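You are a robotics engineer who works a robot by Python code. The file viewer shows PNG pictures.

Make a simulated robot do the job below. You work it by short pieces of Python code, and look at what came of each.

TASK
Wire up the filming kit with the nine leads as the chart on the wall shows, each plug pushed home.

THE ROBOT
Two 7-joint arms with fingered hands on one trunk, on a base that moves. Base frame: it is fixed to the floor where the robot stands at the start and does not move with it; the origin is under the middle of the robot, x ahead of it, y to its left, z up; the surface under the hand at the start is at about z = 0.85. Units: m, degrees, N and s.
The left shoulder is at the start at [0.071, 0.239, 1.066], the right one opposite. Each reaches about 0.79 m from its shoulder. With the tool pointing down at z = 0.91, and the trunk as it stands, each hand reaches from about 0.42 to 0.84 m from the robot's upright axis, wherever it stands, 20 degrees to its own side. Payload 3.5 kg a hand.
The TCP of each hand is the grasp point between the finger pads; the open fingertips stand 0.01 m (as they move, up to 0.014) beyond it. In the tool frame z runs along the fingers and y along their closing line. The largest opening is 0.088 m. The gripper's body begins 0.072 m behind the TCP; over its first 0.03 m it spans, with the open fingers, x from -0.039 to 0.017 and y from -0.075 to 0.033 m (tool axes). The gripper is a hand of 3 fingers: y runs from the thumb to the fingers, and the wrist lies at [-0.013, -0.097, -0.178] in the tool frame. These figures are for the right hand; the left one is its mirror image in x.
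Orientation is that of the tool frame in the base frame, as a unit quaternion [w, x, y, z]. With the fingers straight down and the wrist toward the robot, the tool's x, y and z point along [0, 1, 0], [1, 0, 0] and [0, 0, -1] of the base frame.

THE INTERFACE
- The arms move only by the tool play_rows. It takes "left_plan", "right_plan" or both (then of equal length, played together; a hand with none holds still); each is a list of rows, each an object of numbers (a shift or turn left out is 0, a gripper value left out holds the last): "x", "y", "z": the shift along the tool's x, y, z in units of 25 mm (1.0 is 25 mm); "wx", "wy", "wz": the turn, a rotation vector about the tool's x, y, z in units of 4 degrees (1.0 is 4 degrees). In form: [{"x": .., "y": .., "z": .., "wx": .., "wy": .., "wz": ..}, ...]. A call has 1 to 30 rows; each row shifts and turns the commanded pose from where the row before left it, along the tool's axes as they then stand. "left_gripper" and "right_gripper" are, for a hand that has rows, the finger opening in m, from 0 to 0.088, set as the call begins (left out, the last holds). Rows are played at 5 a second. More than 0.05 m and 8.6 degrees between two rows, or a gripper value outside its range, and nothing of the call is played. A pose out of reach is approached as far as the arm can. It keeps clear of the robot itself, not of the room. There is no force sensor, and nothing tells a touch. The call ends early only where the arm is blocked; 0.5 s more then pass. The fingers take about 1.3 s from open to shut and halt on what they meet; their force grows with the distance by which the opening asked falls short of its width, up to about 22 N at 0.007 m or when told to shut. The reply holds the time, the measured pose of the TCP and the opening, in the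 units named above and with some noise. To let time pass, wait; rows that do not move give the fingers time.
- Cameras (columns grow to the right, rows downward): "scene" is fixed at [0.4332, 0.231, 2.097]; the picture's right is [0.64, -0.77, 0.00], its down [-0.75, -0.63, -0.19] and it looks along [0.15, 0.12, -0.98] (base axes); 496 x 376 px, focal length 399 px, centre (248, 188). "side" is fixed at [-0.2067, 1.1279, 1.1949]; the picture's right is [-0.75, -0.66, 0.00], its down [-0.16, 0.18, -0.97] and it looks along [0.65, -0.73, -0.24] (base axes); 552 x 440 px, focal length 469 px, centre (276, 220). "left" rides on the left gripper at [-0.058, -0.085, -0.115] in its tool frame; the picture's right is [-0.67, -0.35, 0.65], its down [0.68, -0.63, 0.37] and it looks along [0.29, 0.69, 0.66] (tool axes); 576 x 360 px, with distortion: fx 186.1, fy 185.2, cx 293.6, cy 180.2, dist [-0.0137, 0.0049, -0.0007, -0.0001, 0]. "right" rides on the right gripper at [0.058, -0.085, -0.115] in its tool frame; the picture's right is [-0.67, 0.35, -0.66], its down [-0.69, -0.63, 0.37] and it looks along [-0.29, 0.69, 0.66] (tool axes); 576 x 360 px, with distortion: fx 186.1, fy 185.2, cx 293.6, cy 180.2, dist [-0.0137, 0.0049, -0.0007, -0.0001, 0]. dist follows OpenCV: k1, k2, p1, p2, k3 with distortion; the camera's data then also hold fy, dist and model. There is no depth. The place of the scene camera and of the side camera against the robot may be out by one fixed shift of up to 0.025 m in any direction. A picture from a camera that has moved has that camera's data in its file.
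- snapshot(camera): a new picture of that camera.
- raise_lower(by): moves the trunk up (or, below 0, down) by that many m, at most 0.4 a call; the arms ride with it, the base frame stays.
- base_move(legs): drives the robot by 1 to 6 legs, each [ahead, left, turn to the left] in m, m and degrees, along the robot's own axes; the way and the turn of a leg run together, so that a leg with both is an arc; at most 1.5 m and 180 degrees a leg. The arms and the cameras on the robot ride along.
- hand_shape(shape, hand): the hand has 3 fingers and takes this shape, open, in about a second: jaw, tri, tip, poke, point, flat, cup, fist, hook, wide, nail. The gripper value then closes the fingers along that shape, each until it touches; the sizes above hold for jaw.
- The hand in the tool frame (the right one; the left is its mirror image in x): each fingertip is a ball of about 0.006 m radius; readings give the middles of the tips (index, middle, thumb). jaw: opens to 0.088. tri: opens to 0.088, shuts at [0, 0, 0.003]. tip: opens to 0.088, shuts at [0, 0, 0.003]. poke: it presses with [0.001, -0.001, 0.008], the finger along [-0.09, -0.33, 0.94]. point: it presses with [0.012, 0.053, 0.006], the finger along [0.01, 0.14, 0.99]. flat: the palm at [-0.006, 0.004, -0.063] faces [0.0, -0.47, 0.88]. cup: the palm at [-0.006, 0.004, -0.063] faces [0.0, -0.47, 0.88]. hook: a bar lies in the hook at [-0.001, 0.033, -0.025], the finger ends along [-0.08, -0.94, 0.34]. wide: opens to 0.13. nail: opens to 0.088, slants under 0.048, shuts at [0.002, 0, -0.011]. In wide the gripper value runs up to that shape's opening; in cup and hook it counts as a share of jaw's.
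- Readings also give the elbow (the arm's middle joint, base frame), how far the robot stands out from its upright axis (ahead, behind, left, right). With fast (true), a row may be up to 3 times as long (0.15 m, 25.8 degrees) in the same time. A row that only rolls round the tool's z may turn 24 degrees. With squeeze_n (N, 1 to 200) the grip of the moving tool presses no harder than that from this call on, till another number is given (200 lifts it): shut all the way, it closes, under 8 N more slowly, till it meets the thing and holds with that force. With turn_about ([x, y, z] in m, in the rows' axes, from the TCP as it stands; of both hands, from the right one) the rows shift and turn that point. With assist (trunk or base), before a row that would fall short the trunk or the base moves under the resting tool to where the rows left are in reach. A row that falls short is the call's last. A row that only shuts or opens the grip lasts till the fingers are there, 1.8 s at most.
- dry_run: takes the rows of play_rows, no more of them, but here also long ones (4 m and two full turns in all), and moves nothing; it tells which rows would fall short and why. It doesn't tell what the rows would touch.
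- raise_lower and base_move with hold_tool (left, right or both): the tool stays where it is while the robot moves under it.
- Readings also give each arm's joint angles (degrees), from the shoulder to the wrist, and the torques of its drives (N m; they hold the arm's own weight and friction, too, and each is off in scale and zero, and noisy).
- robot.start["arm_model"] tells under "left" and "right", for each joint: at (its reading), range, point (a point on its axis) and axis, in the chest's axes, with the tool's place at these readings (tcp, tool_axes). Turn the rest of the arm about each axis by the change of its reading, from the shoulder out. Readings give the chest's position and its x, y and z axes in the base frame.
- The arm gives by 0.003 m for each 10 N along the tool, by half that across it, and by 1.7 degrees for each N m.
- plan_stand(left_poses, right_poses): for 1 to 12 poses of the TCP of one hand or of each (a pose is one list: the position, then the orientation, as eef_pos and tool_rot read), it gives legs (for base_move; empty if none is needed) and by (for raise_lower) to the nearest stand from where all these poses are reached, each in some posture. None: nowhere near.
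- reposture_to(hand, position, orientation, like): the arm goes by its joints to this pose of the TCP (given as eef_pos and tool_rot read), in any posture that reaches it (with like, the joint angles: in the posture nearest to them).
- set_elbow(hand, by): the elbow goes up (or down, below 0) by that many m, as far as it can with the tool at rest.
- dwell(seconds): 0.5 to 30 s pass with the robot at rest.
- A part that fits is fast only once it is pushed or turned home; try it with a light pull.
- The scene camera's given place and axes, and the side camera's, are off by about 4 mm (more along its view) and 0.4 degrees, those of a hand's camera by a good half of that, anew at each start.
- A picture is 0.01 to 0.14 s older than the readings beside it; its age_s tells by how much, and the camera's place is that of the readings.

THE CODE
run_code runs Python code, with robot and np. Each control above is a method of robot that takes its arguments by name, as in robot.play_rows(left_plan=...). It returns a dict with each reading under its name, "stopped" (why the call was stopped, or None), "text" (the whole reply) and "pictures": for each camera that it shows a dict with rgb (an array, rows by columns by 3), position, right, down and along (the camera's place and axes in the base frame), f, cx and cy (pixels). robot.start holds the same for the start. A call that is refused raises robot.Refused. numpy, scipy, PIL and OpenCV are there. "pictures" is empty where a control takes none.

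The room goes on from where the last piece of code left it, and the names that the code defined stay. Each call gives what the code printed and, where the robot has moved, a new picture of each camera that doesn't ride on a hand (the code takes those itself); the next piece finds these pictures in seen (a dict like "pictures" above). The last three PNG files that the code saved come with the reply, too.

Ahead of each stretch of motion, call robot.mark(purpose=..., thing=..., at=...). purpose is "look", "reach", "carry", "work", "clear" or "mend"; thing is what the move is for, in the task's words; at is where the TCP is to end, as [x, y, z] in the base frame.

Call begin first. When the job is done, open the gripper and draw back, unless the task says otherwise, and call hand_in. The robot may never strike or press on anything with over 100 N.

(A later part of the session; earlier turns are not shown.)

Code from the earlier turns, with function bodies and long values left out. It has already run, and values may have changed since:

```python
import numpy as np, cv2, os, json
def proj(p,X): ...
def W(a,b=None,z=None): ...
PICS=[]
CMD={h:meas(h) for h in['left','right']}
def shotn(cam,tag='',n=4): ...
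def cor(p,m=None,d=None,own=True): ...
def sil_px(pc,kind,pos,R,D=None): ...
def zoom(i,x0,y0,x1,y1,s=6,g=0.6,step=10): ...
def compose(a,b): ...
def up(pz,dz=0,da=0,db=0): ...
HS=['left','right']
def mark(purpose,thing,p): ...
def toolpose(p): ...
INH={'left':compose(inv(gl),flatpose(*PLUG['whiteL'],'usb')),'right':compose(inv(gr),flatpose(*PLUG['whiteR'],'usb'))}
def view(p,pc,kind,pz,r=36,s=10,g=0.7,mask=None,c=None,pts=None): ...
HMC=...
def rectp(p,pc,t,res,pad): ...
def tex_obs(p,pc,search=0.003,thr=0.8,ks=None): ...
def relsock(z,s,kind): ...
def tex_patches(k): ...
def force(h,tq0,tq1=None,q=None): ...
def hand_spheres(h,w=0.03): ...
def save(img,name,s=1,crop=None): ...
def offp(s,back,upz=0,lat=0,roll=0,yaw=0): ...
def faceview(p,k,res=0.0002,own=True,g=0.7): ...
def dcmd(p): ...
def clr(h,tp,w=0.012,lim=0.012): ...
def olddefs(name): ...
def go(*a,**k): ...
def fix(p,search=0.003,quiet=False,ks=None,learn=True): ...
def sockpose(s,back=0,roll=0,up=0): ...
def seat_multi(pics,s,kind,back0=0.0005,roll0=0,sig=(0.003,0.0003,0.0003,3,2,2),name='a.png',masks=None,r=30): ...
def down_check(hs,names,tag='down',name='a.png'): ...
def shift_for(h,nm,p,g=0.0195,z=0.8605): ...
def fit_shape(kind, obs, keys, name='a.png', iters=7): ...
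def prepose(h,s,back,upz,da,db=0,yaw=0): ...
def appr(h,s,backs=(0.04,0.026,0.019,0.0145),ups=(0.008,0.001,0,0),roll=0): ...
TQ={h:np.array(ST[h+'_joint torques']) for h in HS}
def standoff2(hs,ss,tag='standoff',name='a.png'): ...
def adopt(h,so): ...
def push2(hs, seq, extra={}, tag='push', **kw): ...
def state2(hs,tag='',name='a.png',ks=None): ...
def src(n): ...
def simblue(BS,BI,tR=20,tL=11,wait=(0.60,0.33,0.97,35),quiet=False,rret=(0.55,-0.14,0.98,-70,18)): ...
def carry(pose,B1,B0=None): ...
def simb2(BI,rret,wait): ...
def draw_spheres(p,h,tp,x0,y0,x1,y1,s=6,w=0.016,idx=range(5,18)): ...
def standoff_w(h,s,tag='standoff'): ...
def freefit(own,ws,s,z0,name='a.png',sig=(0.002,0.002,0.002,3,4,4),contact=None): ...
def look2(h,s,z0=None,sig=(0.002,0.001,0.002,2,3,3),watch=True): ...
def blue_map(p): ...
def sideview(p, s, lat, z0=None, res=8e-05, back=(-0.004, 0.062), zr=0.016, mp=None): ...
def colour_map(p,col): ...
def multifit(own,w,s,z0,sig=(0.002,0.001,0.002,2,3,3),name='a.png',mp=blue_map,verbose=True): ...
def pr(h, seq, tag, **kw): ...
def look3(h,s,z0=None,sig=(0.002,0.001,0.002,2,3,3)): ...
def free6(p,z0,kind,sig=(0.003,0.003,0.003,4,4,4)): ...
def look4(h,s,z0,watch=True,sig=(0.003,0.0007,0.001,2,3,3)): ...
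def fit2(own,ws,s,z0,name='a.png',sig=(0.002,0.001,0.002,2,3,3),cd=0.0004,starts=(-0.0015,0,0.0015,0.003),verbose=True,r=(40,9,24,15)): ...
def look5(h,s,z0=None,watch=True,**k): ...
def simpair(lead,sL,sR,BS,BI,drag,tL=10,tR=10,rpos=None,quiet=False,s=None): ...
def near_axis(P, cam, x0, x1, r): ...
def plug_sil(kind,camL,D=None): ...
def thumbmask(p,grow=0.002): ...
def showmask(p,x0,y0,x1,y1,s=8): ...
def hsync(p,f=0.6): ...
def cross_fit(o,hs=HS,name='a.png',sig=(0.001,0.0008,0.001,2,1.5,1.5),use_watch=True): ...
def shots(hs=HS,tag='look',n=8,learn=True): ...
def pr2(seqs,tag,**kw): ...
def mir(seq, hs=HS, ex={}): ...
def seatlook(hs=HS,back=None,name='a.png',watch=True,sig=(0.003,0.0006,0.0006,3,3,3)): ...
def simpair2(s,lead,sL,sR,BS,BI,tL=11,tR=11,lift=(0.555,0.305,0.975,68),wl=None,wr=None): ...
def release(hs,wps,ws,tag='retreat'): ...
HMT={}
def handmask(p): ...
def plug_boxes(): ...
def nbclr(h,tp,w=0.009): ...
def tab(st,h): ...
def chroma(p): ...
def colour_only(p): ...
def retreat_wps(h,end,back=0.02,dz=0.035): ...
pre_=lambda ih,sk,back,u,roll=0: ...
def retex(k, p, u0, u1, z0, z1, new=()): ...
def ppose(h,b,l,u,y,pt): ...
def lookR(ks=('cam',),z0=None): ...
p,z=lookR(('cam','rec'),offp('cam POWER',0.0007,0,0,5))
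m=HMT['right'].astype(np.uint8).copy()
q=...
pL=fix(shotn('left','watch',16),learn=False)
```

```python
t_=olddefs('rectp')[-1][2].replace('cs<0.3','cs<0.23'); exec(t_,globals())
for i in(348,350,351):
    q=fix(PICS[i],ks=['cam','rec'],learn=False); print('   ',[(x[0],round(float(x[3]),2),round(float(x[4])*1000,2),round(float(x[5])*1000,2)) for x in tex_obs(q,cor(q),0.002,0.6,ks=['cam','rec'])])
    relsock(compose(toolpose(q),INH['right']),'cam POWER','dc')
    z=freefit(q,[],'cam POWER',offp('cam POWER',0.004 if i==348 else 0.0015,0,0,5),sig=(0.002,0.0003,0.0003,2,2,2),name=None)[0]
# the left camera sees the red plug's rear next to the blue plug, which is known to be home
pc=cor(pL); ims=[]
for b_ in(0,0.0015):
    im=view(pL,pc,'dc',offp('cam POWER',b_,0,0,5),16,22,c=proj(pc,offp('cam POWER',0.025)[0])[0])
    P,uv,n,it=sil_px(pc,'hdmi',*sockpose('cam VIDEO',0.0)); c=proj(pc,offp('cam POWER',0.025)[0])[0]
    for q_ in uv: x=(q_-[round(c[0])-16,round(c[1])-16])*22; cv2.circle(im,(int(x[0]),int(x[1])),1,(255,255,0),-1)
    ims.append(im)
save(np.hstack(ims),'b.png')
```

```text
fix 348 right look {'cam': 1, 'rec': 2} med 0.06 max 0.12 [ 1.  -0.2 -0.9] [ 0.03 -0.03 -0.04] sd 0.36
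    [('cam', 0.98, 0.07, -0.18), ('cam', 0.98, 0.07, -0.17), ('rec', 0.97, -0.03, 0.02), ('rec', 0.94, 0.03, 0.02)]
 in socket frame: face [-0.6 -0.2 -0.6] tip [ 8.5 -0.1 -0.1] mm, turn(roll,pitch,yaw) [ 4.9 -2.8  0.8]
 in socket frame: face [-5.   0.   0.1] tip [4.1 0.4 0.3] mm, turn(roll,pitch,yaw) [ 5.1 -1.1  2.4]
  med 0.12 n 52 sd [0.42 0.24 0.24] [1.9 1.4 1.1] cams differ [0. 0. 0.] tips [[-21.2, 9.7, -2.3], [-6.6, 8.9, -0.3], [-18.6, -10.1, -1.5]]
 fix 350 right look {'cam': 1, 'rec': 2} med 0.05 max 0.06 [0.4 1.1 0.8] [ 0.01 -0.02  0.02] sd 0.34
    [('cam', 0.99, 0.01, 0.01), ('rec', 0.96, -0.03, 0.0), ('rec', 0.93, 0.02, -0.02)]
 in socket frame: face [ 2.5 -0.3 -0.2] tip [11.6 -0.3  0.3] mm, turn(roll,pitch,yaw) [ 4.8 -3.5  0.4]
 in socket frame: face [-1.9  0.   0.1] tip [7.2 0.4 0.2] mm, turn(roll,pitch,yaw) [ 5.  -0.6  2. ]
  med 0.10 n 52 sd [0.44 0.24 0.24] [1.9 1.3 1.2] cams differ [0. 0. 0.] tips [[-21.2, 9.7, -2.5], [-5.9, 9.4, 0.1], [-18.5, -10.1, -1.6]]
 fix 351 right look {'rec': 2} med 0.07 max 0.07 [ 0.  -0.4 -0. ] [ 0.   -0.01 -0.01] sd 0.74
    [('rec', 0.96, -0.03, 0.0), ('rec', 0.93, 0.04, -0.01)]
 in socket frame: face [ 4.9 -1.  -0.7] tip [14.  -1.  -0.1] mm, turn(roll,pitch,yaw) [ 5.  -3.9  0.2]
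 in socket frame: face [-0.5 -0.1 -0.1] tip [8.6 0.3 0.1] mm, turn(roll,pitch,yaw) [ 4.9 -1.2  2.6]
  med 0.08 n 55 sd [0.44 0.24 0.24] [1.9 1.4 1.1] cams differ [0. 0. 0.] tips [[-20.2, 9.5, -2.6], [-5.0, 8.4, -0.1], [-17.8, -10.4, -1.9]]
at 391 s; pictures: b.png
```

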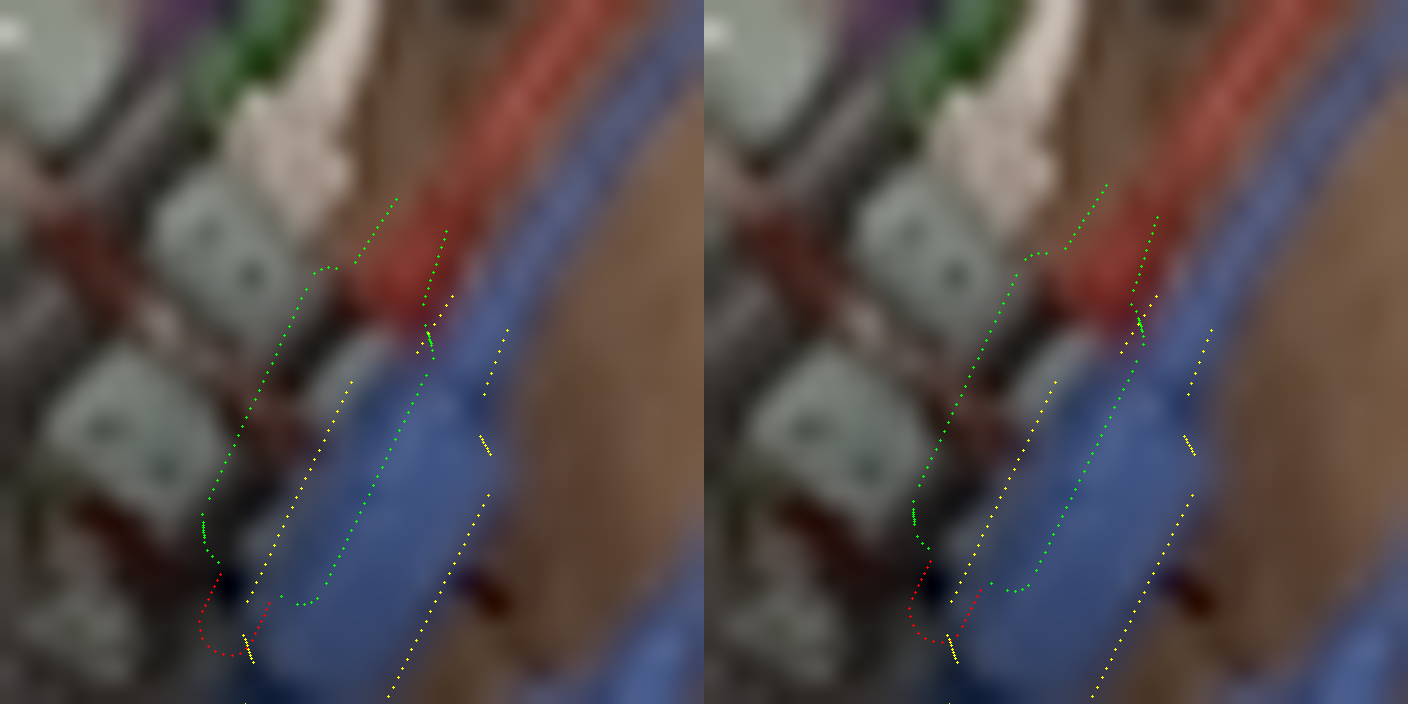

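```python
q=fix(PICS[351],search=0.007,ks=['cam','rec'],learn=False); print('   ',[(x[0],round(float(x[3]),2),round(float(x[4])*1000,2),round(float(x[5])*1000,2)) for x in tex_obs(q,cor(q),0.006,0.6,ks=['cam','rec'])])
relsock(compose(toolpose(q),INH['right']),'cam POWER','dc')
z=freefit(q,[],'cam POWER',offp('cam POWER',0.0015,0,0,5),sig=(0.002,0.0003,0.0003,2,2,2),name='a.png')[0]
```

```text
fix 351 right look {'rec': 2} med 0.07 max 0.07 [ 0.  -0.4 -0. ] [ 0.   -0.01 -0.01] sd 0.74
    [('rec', 0.96, -0.03, 0.0), ('rec', 0.93, 0.04, -0.0)]
 in socket frame: face [ 4.9 -1.  -0.7] tip [14.  -1.  -0.1] mm, turn(roll,pitch,yaw) [ 5.  -3.9  0.2]
 in socket frame: face [-0.5 -0.1 -0.1] tip [8.6 0.3 0.1] mm, turn(roll,pitch,yaw) [ 4.9 -1.2  2.6]
  med 0.08 n 55 sd [0.44 0.24 0.24] [1.9 1.4 1.1] cams differ [0. 0. 0.] tips [[-20.2, 9.5, -2.6], [-5.0, 8.4, -0.1], [-17.8, -10.4, -1.9]]
at 391 s; pictures: a.png
```

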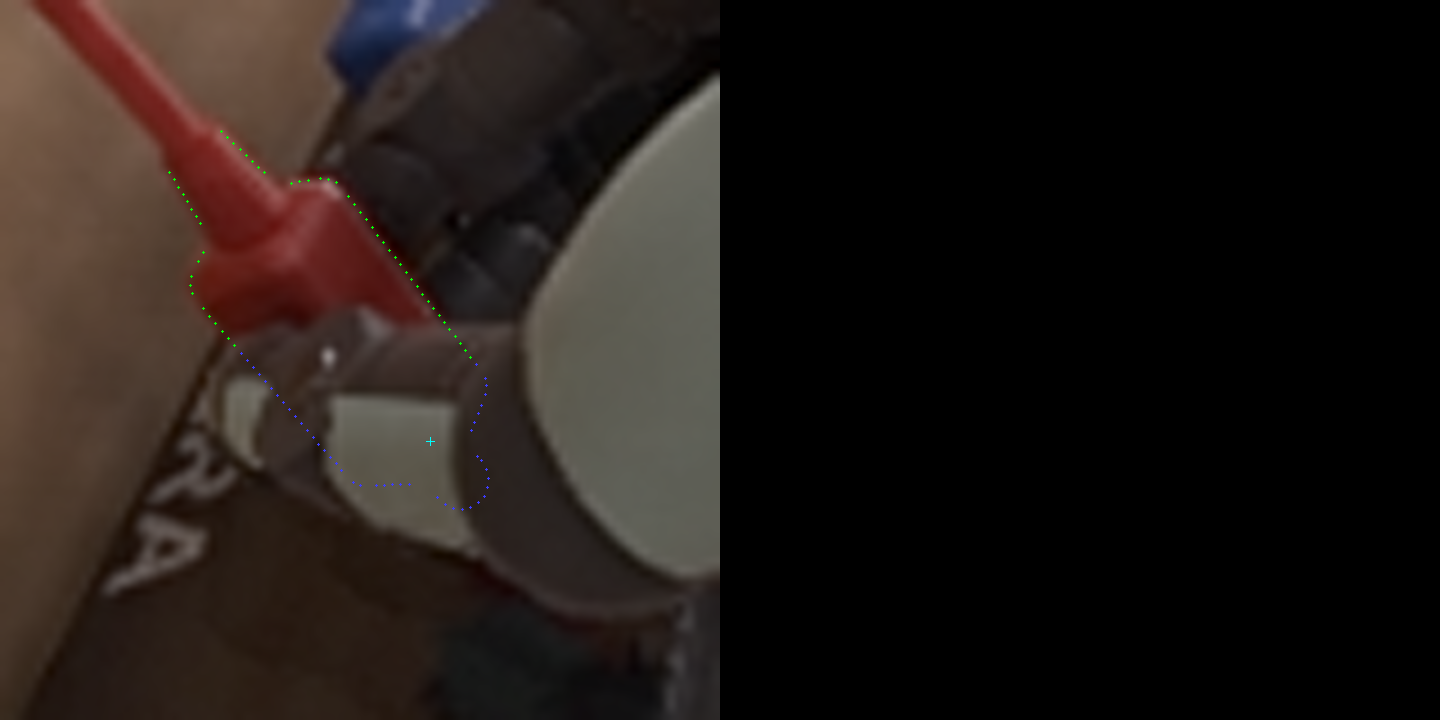

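```python
for t in tex_patches('cam')[-4:]:
    for i in(350,351):
        q=PICS[i]; r=rectp(q,cor(q),t,0.0005,8); print(i,round(t['u'],4),t['z'],None if r is None else round(r[1],2))
ims=[faceview(PICS[i],'cam',0.00013)[:,560:] for i in(342,348,350,351)]
ims2=[faceview(PICS[i],'rec',0.00013)[:,60:500] for i in(342,348,350,351)]
save(np.vstack([np.hstack(ims),np.hstack(ims2)]),'b.png')
```

```text
350 -0.0347 0.9133 None
351 -0.0347 0.9133 None
350 -0.0297 0.8625 None
351 -0.0297 0.8625 None
350 -0.0247 0.8625 None
351 -0.0247 0.8625 None
350 -0.0312 0.8625 0.63
351 -0.0312 0.8625 None
at 391 s; pictures: b.png
```

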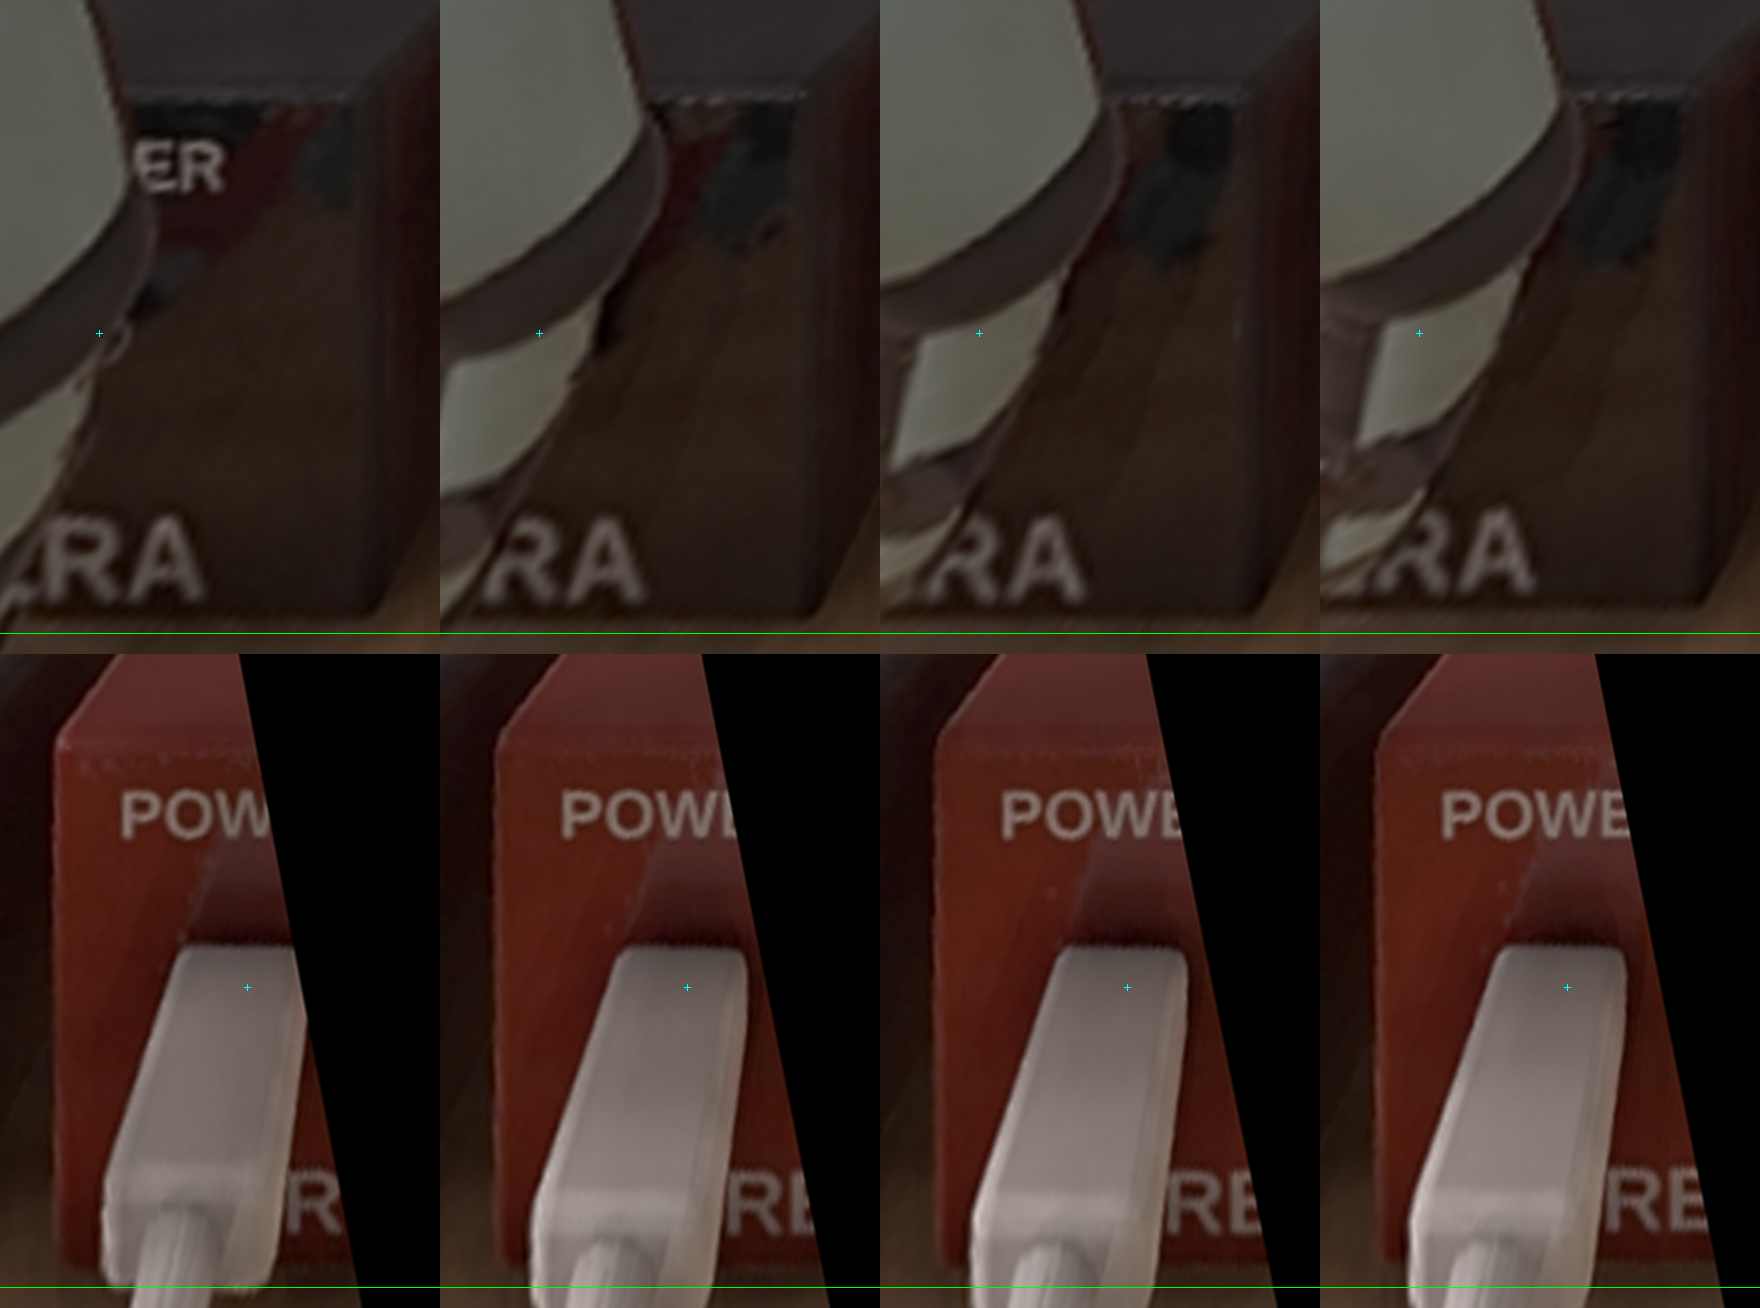

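```python
m=HMT['right'].astype(np.uint8).copy(); m[222:262,240:272]=0; m[232:262,240:280]=0; HMT['right']=m.astype(HMC['right'].dtype)
q=PICS[351]; print(q['st']['right_fingertips'])
_hm=handmask
def handmask(p): return HMT[p['cam']] if p['st'][p['cam']+'_fingertips'][2][1]>-0.016 else _hm(p)
q=fix(PICS[351],search=0.004,ks=['cam','rec'],learn=False); print('   ',[(x[0],round(float(x[3]),2),round(float(x[4])*1000,2),round(float(x[5])*1000,2)) for x in tex_obs(q,cor(q),0.003,0.6,ks=['cam','rec'])])
relsock(compose(toolpose(q),INH['right']),'cam POWER','dc')
z=freefit(q,[],'cam POWER',offp('cam POWER',0.0015,0,0,5),sig=(0.002,0.0003,0.0003,2,2,2),name='a.png')[0]
# same kind of own-camera fit on a plug known to be home (pink at 19V), for the bias
for i in(285,287): freefit(PICS[i],[],'sup 19V',offp('sup 19V',0.0015),sig=(0.002,0.0003,0.0003,2,2,2),name=None)
```

```text
[[0.0056, 0.0111, 0.0028], [-0.0098, 0.0105, 0.0041], [0.0025, -0.0087, 0.0027]]
 fix 351 right look {'cam': 4, 'rec': 2} med 0.05 max 0.08 [-2.  -1.2  1.4] [0.06 0.04 0.03] sd 0.28
    [('cam', 0.99, -0.05, 0.04), ('cam', 0.99, -0.05, 0.04), ('cam', 0.98, -0.03, -0.05), ('cam', 0.99, -0.09, 0.01), ('rec', 0.96, 0.04, 0.01), ('rec', 0.92, 0.03, -0.01)]
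 in socket frame: face [ 2.8 -1.5  0.8] tip [11.9 -1.5  1.4] mm, turn(roll,pitch,yaw) [ 5.1 -3.8  0.2]
 in socket frame: face [-2.1  0.1  0.3] tip [7.  0.6 0.4] mm, turn(roll,pitch,yaw) [ 4.8 -0.3  2.8]
  med 0.15 n 55 sd [0.45 0.24 0.24] [1.9 1.4 1.2] cams differ [0. 0. 0.] tips [[-20.6, 8.8, -1.8], [-5.4, 7.7, 1.0], [-18.3, -11.1, -1.0]]
 in socket frame: face [-0.8  0.2  0.3] tip [8.3 0.3 0.2] mm, turn(roll,pitch,yaw) [-0.1  0.7  0.8]
  med 0.12 n 52 sd [0.47 0.24 0.25] [1.9 1.4 1.2] cams differ [0. 0. 0.] tips [[-22.0, 8.0, -2.3], [-8.7, 8.9, 0.9], [-19.0, -11.4, 1.5]]
 in socket frame: face [-0.8  0.3  0.3] tip [8.3 0.4 0.2] mm, turn(roll,pitch,yaw) [-0.2  0.4  1. ]
  med 0.11 n 49 sd [0.46 0.24 0.25] [1.9 1.5 1.2] cams differ [0. 0. 0.] tips [[-26.1, 9.1, -2.4], [-11.1, 9.5, 1.9], [-19.5, -12.4, 0.6]]
at 391 s; pictures: a.png
```

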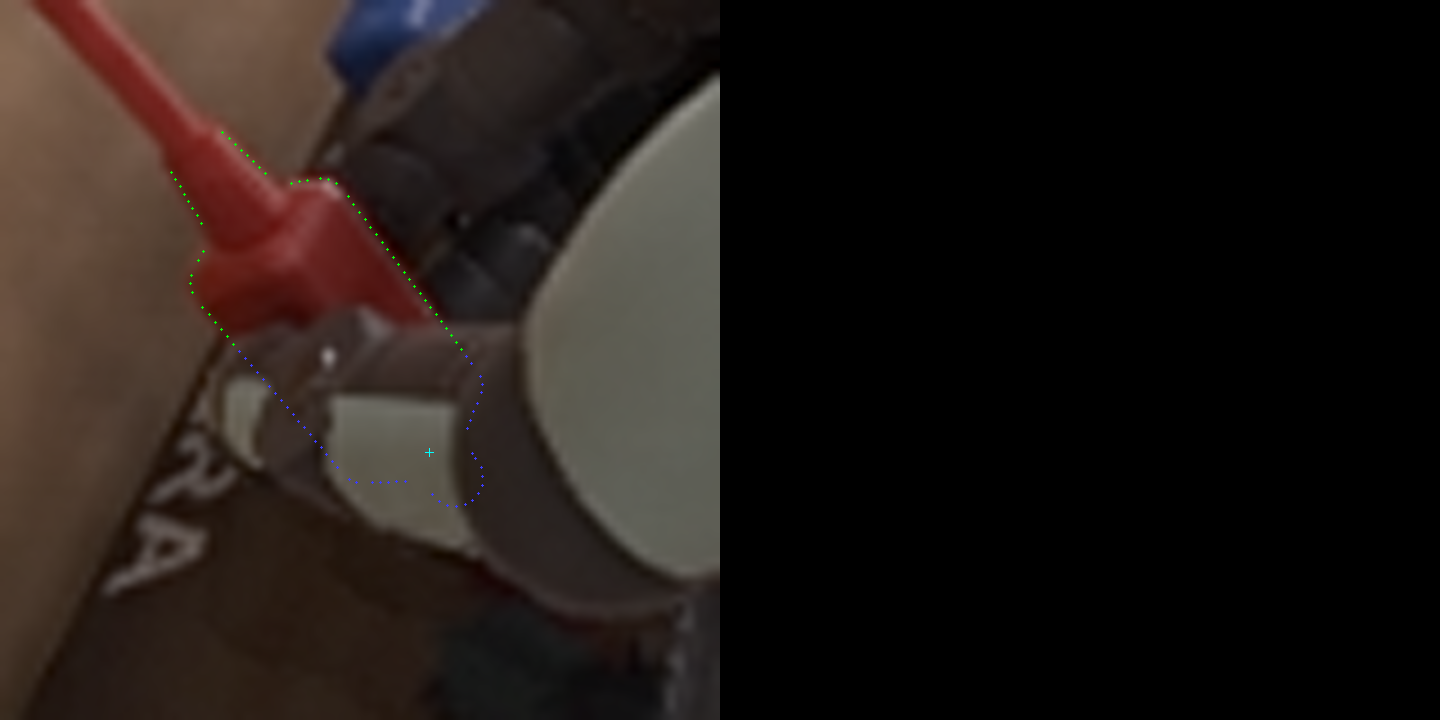

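```python
mark('work','light pull on the red plugs',ppose('left',1,0,0,0,0)[0])
pr2({'left':[(-3.8,1.3,-1.2,-.5,-1.3),(-1.6,0.6,-0.6,-.2,-.8)],'right':[(-6.0,-0.7,-3.0,.1,-3.5),(-3.0,-0.3,-2.1,0,-3.0)]},'ease')
pr2({'left':[(-1.6,0.6,-0.6,-.2,-.8),(0,0.3,-0.4,0,-.6),(1.3,0.2,-0.3,0,-.6)],'right':[(-3.0,-0.3,-2.1,0,-3.0),(-1.2,-0.1,-1.7,0,-3.0),(0.6,0,-1.4,0,-3.0)]},'pull',squeeze_n=2,left_gripper=0.0,right_gripper=0.0)
pL=fix(shotn('left','look',8),learn=False); print('left force',force('left',TQ['left'])); fit2(pL,[],'sup 9V',offp('sup 9V',0.0003,0,0,-3),name=None,sig=(0.003,0.0006,0.0006,3,3,3),starts=(-0.001,0.001),verbose=False)
p,z=lookR(('cam','rec'),offp('cam POWER',0.0012,0,0,5)); z=freefit(p,[],'cam POWER',offp('cam POWER',0.0015,0,0,5),sig=(0.002,0.0003,0.0003,2,2,2),name='a.png')[0]
```

```text
ease left at [0.7432 0.3167 0.8946] err mm [-0.4 -2.3  1.1] deg [-0.19  0.1   0.19] w 0.0069
  ease right at [ 0.7441 -0.039   0.8928] err mm [-0.7 -1.3  1.4] deg [-0.16 -0.37  0.08] w 0.0066
  pull left at [0.7428 0.3171 0.8947] err mm [ 2.1 -1.4  0.8] deg [-0.19 -0.1  -0.01] w 0.0078
  pull right at [ 0.7418 -0.0389  0.8923] err mm [ 0.6 -1.4  0.2] deg [-0.15 -0.37 -0.03] w 0.0078
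 fix 353 left look {'mix': 5, 'sup': 5} med 0.09 max 0.41 [-0.1  1.7  0.2] [ 0.13 -0.03 -0.22] sd 0.21
left force [-2.   0.3 -0.9]
 in socket frame: face [-0.5 -0.1  0.1] tip [ 8.6 -0.3  0.3] mm, turn(roll,pitch,yaw) [-2.6 -0.9 -1. ]
  med 0.10 n 50 sd [0.56 0.43 0.44] [2.6 1.9 1.5] cams differ [0. 0. 0.] tips [[-26.0, -9.1, -1.6], [-10.4, -9.5, 1.8], [-19.4, 11.7, -0.7]]
 fix 354 right look {'cam': 3, 'rec': 2} med 0.04 max 0.06 [-1.  -1.2  1.1] [0.02 0.01 0.01] sd 0.29
 tool minus cmd [-0.9  -0.55  1.38] [-0.1  -0.4  -0.01]
  force [-3.3  0.9 -1.1] w 0.0078 [  95.   71.  -49.   61.  153. -100.  -50.]
[('cam', 0.99, -0.04, 0.03), ('cam', 0.99, -0.03, 0.03), ('cam', 0.99, -0.06, 0.02), ('rec', 0.97, 0.03, 0.0), ('rec', 0.93, 0.01, -0.02)]
 in socket frame: face [-1.5 -0.6  0.1] tip [ 7.6 -0.6  0.7] mm, turn(roll,pitch,yaw) [ 4.9 -3.4  0.1]
 in socket frame: face [-2.4  0.   0.6] tip [6.7 0.6 0.7] mm, turn(roll,pitch,yaw) [ 4.6 -0.3  3.4]
  med 0.19 n 49 sd [0.62 0.42 0.47] [1.9 1.9 1.5] cams differ [0. 0. 0.] tips [[-24.5, 10.3, -2.6], [-9.9, 9.9, -0.5], [-19.7, -12.8, -0.9]]
 in socket frame: face [-2.   0.1  0.2] tip [7.1 0.5 0.3] mm, turn(roll,pitch,yaw) [ 4.6 -0.4  2.5]
  med 0.22 n 49 sd [0.48 0.25 0.25] [1.9 1.4 1.2] cams differ [0. 0. 0.] tips [[-25.0, 9.9, -2.1], [-10.4, 9.7, -0.0], [-19.8, -13.2, -0.5]]
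at 393 s; pictures: scene, side, a.png
```

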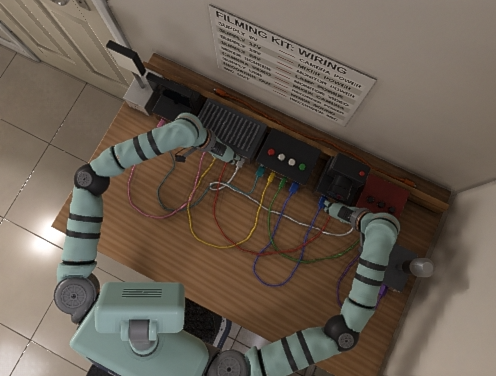

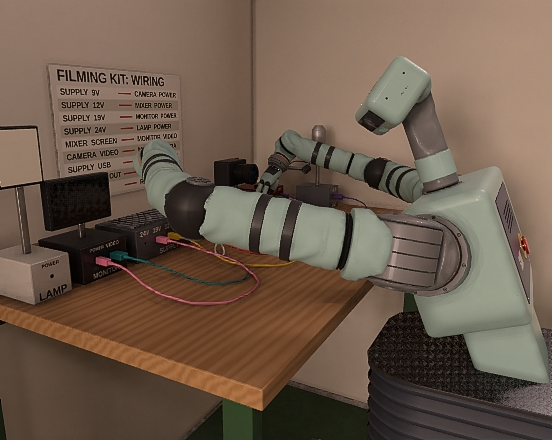

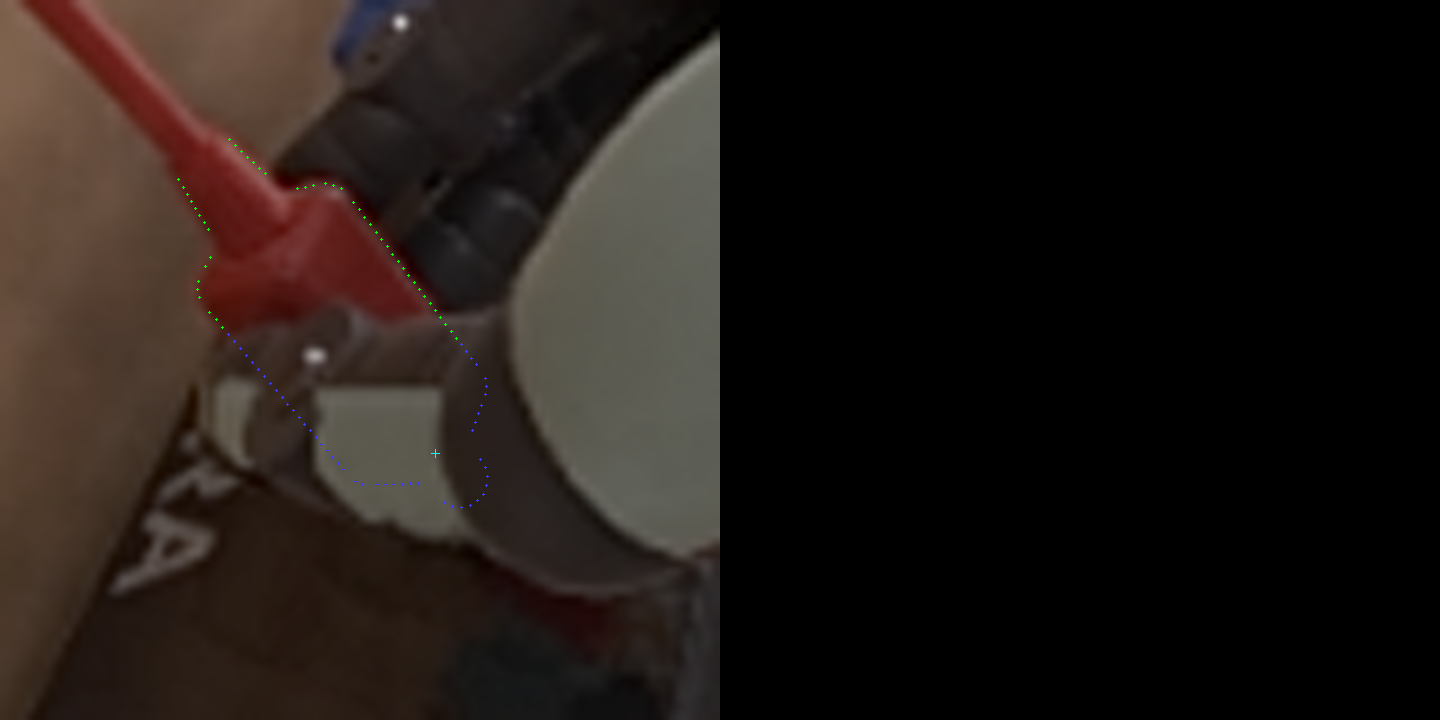

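```python
def hs_overlay(pw,h,tp,x0,y0,x1,y1,s=8):
    im=zoom(pw,x0,y0,x1,y1,s=s,g=0.55); pc=cor(pw); S=hand_spheres(h,0.008)
    for i in range(14):
        X=tp[0]+tp[1]@S[i,:3]; u=proj(pc,X)[0]; r=S[i,3]/((X-pc['position'])@pc['along'])*pc['f']
        cv2.circle(im,(int((u[0]-x0)*s),int((u[1]-y0)*s)),int(r*s),(0,255,0),1)
    for a_ in(0.7585,):
        for t in np.linspace(0,6.28,60):
            u=proj(pc,W(a_,-0.0165+0.029*np.cos(t),0.984+0.029*np.sin(t)))[0]; cv2.circle(im,(int((u[0]-x0)*s),int((u[1]-y0)*s)),1,(255,255,0),-1)
    return im
save(np.hstack([zoom(PICS[352],175,35,275,135,s=9,g=0.55),hs_overlay(PICS[352],'right',toolpose(PICS[351]),175,35,275,135,9)]),'a.png')
sc=shotn('scene','',16); save(zoom(sc,315,150,385,235,s=11,g=0.6),'b.png')
```

```text
at 393 s; pictures: a.png, b.png
```

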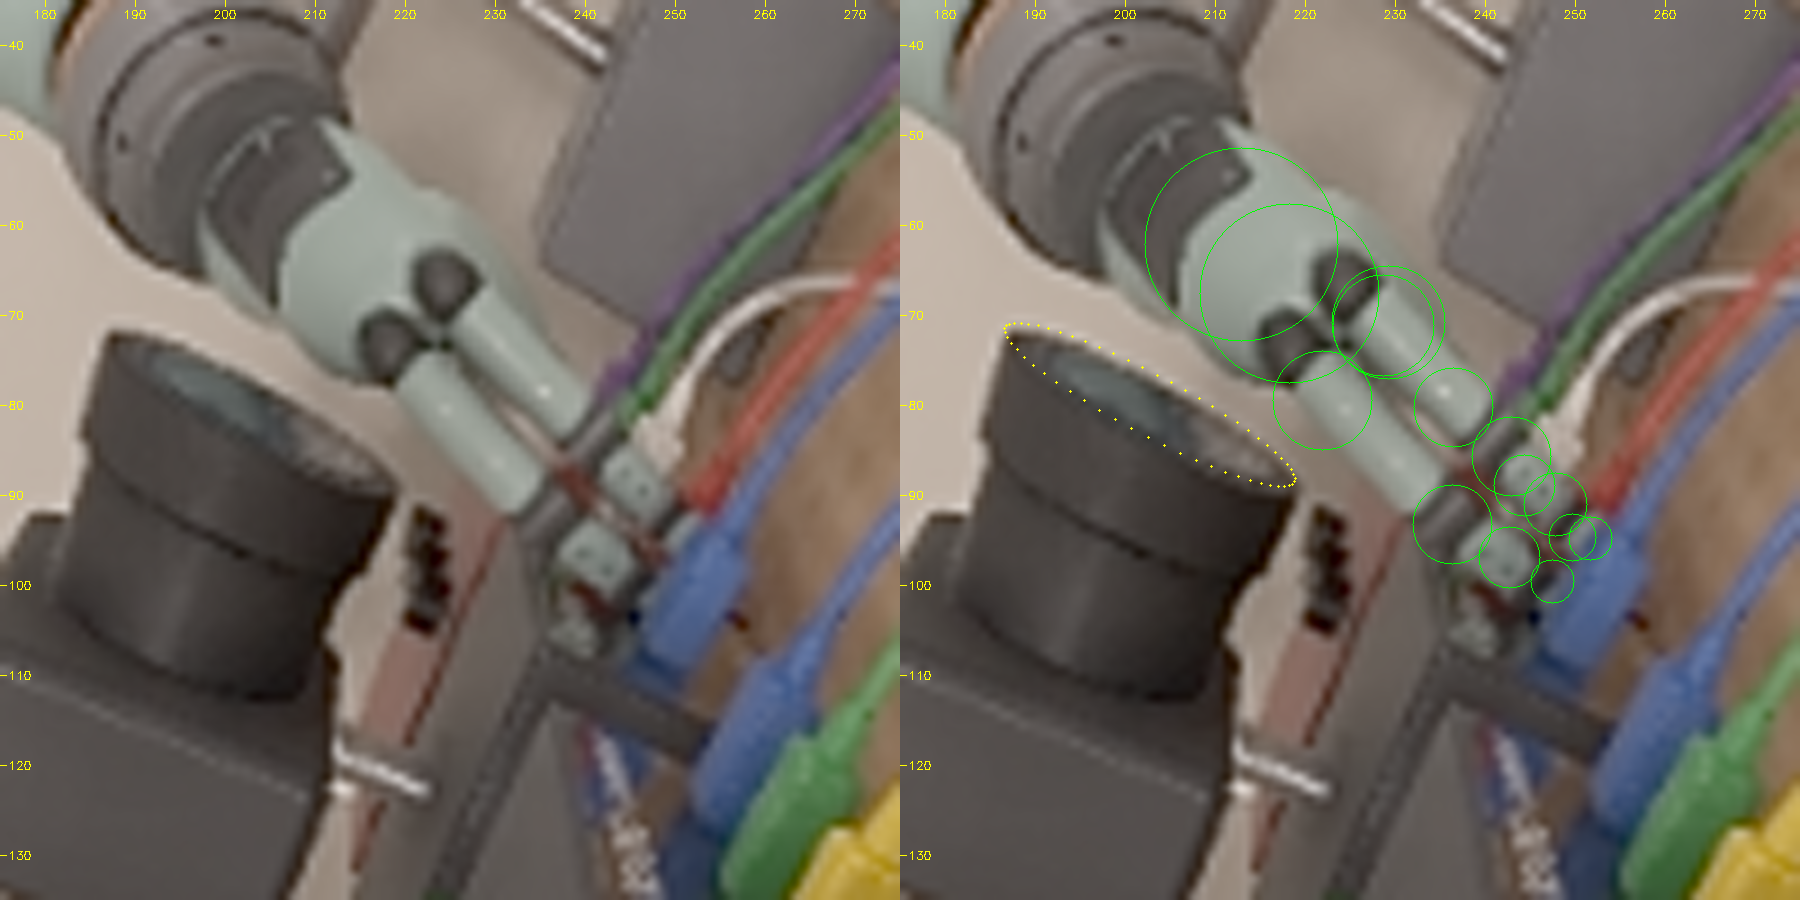

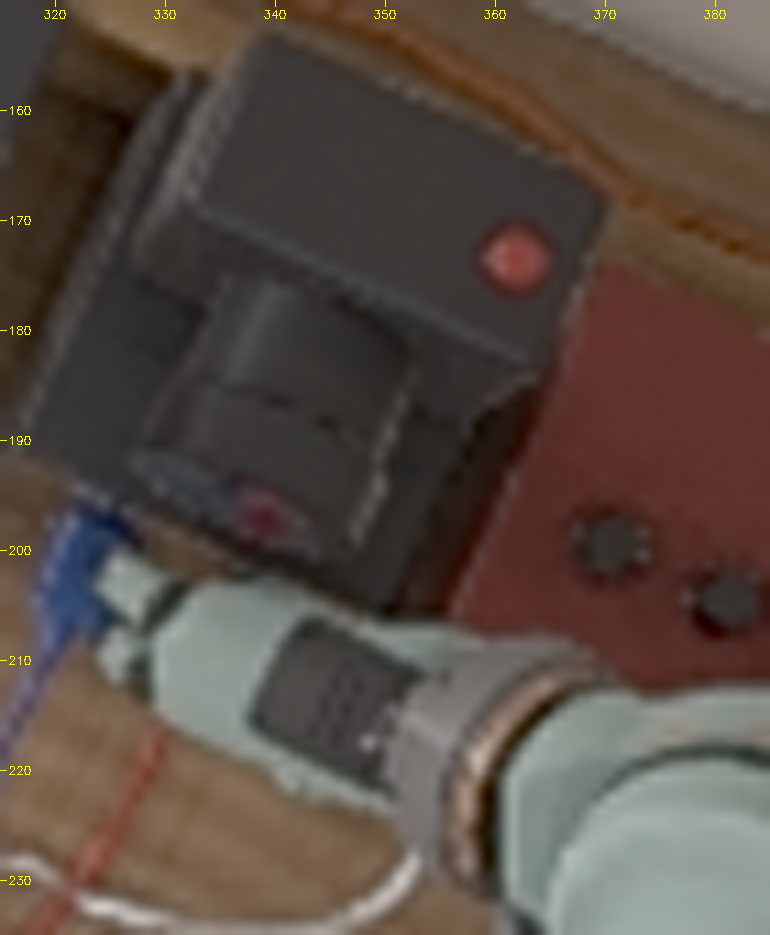

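```python
mark('work','press the red plug home at CAMERA POWER',ppose('right',-2,0,0,0,-3)[0])
pr2({'right':[(0.0,0,-1.5,0,-3.2),(-2.5,0.1,-2.0,0,-3.6),(-5.5,0.1,-2.7,0,-4.0),(-8.0,0.1,-3.3,0,-4.4),(-10.0,0.1,-3.8,0,-4.6)]},'press',squeeze_n=18,right_gripper=0.0)
p=fix(shotn('right','look',8),search=0.004,ks=['cam','rec'],learn=False); dcmd(p); print(force('right',TQ['right']))
relsock(compose(toolpose(p),INH['right']),'cam POWER','dc')
z=freefit(p,[],'cam POWER',offp('cam POWER',0.0012,0,0,5),sig=(0.002,0.0003,0.0003,2,2,2),name='a.png')[0]
pL=fix(shotn('left','watch',16),learn=False); save(np.hstack([zoom(PICS[352],225,70,275,120,s=14,g=0.55),zoom(pL,225,70,275,120,s=14,g=0.55)]),'b.png')
```

```text
press right at [ 0.7455 -0.0372  0.8924] err mm [-6.3  0.1  3.3] deg [-0.12  0.41 -0.05] w 0.0069
 fix 356 right look {'cam': 4, 'rec': 2} med 0.04 max 0.08 [-0.5  0.6  2.4] [ 0.08 -0.01  0.03] sd 0.27
 tool minus cmd [-5.87 -0.57  4.39] [0.02 0.3  0.1 ]
[11.2  1.1 -4.5]
 in socket frame: face [ 4.1 -0.4  0.5] tip [13.2 -0.4  1.2] mm, turn(roll,pitch,yaw) [ 5.  -4.3  0.3]
 in socket frame: face [-2.6  0.2  0.4] tip [6.5 0.3 0.2] mm, turn(roll,pitch,yaw) [4.8 1.2 0.6]
  med 0.18 n 54 sd [0.45 0.24 0.24] [1.9 1.3 1.2] cams differ [0. 0. 0.] tips [[-15.9, 8.2, -2.8], [-4.6, 9.2, -0.2], [-18.3, -10.4, -2.4]]
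 fix 357 left watch {'mix': 4, 'sup': 6} med 0.10 max 0.28 [-0.4  3.1  0.5] [ 0.12 -0.04 -0.2 ] sd 0.20
at 394 s; pictures: scene, side, a.png, b.png
```

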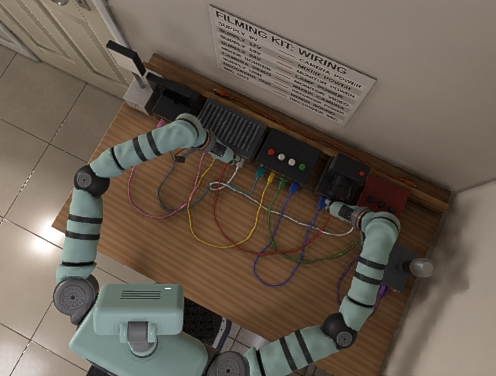

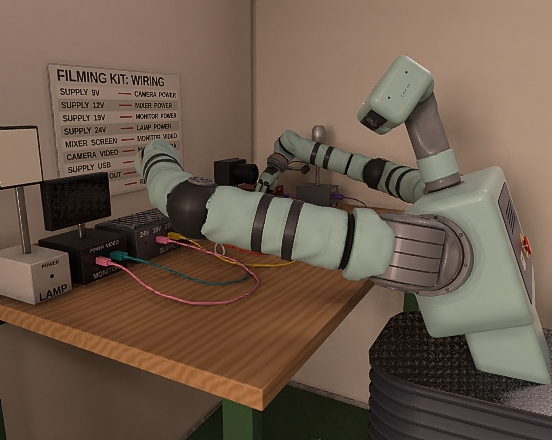

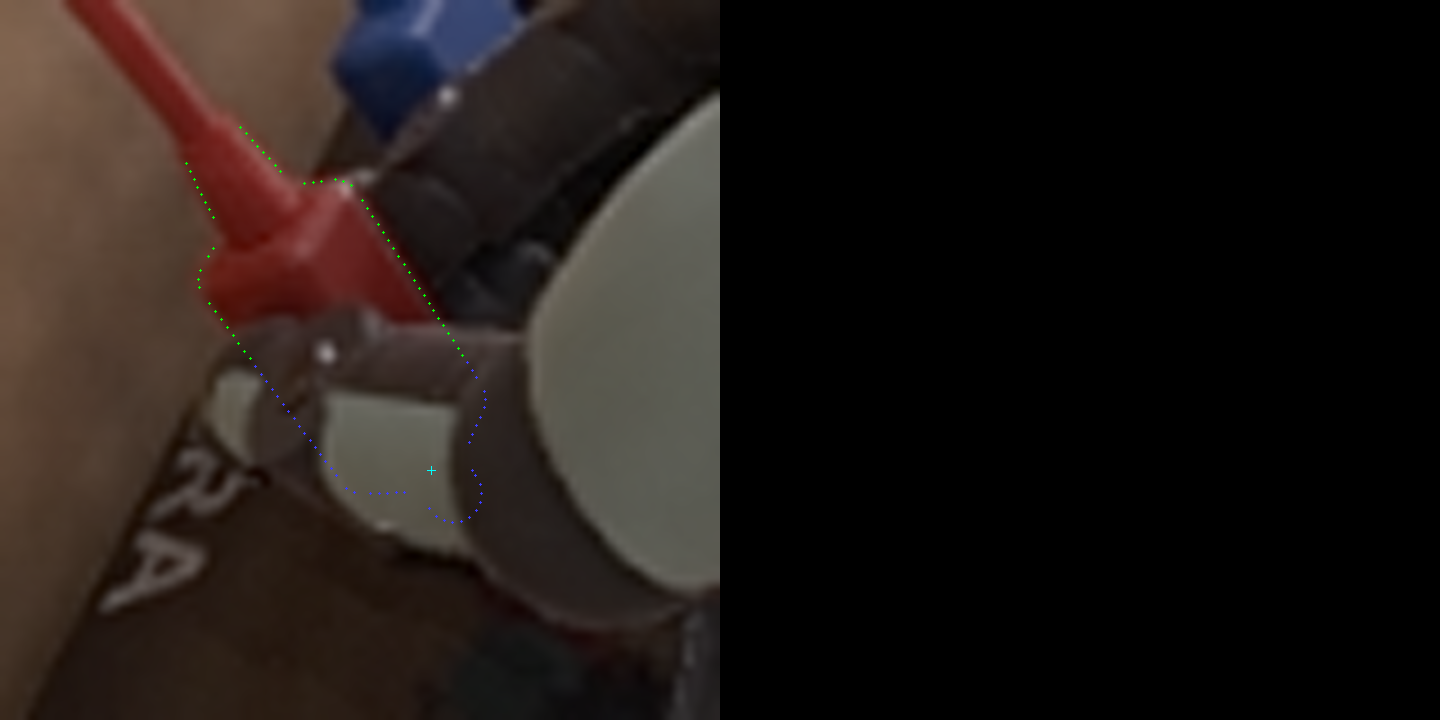

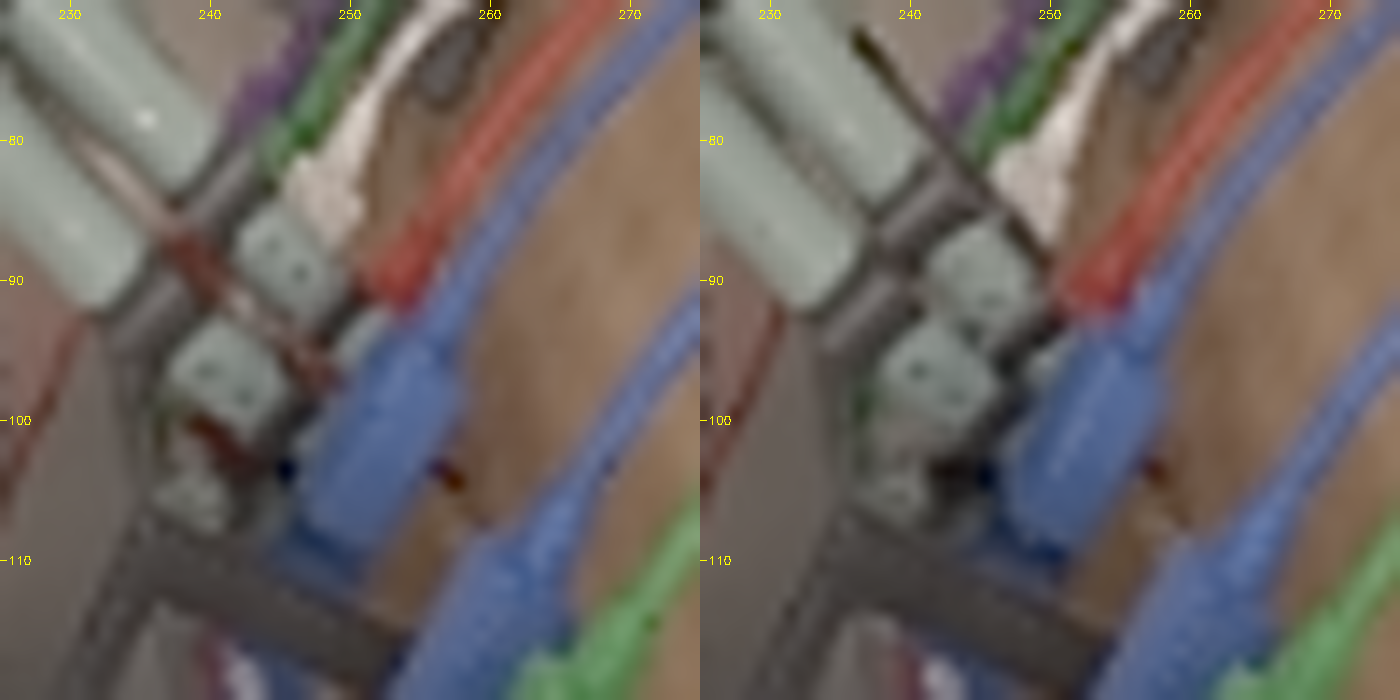

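```python
pr2({'right':[(-6.0,0.1,-2.9,0,-4.0),(-3.0,0,-1.9,0,-3.4)]},'ease')
wl=[up(CMD['left'],0.012,-0.002),up(CMD['left'],0.03,-0.02),ppose('left',50,0,35,0,0)]
wr=[up(CMD['right'],0.008,-0.006),up(CMD['right'],0.026,-0.028),ppose('right',52,0,32,0,-2)]
mark('clear','the red lead',wr[-1][0])
release(HS,{'left':wl,'right':wr},{'left':0.017,'right':0.017})
pL=fix(shotn('left','red released',16),learn=False); pR=fix(shotn('right','red released',16),ks=['cam','rec'],learn=False)
tm=lambda p:thumbmask(p,0.0005)
mR=cv2.erode(HMC['right'].astype(np.uint8),np.ones((15,15),np.uint8)); mL=cv2.erode(HMC['left'].astype(np.uint8),np.ones((15,15),np.uint8))
seat_multi([pR,pL],'cam POWER','dc',roll0=5,masks=[mR,None],name='a.png')
seat_multi([pL,pR],'sup 9V','dc',roll0=-3,masks=[mL,None],name='b.png')
save(np.hstack([zoom(pR,255,215,335,295,s=10,g=0.55),zoom(pL,240,215,320,295,s=10,g=0.55)]),'c.png')
```

```text
ease right at [ 0.7436 -0.0365  0.8926] err mm [-1.2  1.   1.1] deg [-0.02  0.13 -0.01] w 0.0067
check | arms apart 272
   l lim 20(j5) q4 68 sv 0.074 hand 11 mid2/sup arm 60 wrist/screen q [118  57 -74  81 143 -73 -24] el [0.47 0.63 1.06]
   r lim 7(j5) q4 62 sv 0.068 hand 14 mid2/cam arm 34 fa1/michead q [  93   80  -48   74  157 -100  -43] el [ 0.39 -0.2   1.01]
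  retreat left at [0.6913 0.3168 0.9309] err mm [-0.8 -1.4  1.5] deg [ 0.14  0.19 -0.03] w 0.015
  retreat right at [ 0.6882 -0.0364  0.9271] err mm [-1.7  1.1  1.2] deg [ 0.01 -0.21 -0.21] w 0.0157
 fix 358 left red released {'sup': 8} med 0.08 max 0.12 [ 0.2  2.2 -0.7] [ 0.1  -0.   -0.01] sd 0.31
 fix 359 right red released {'cam': 11, 'rec': 2} med 0.13 max 0.23 [-1.3  0.9 -0.1] [ 0.04 -0.03  0.1 ] sd 0.27
 in socket frame: face [-1.  -0.1  0.1] tip [ 8.1 -0.3  0.4] mm, turn(roll,pitch,yaw) [ 6.  -2.4 -0.9]
  med 0.15 n 154 sd 0.21
 in socket frame: face [-0.1  0.1 -0.1] tip [ 9.   0.  -0.1] mm, turn(roll,pitch,yaw) [-3.5 -0.1 -0.6]
  med 0.29 n 151 sd 0.23
at 398 s; pictures: scene, side, a.png, b.png, c.png
```

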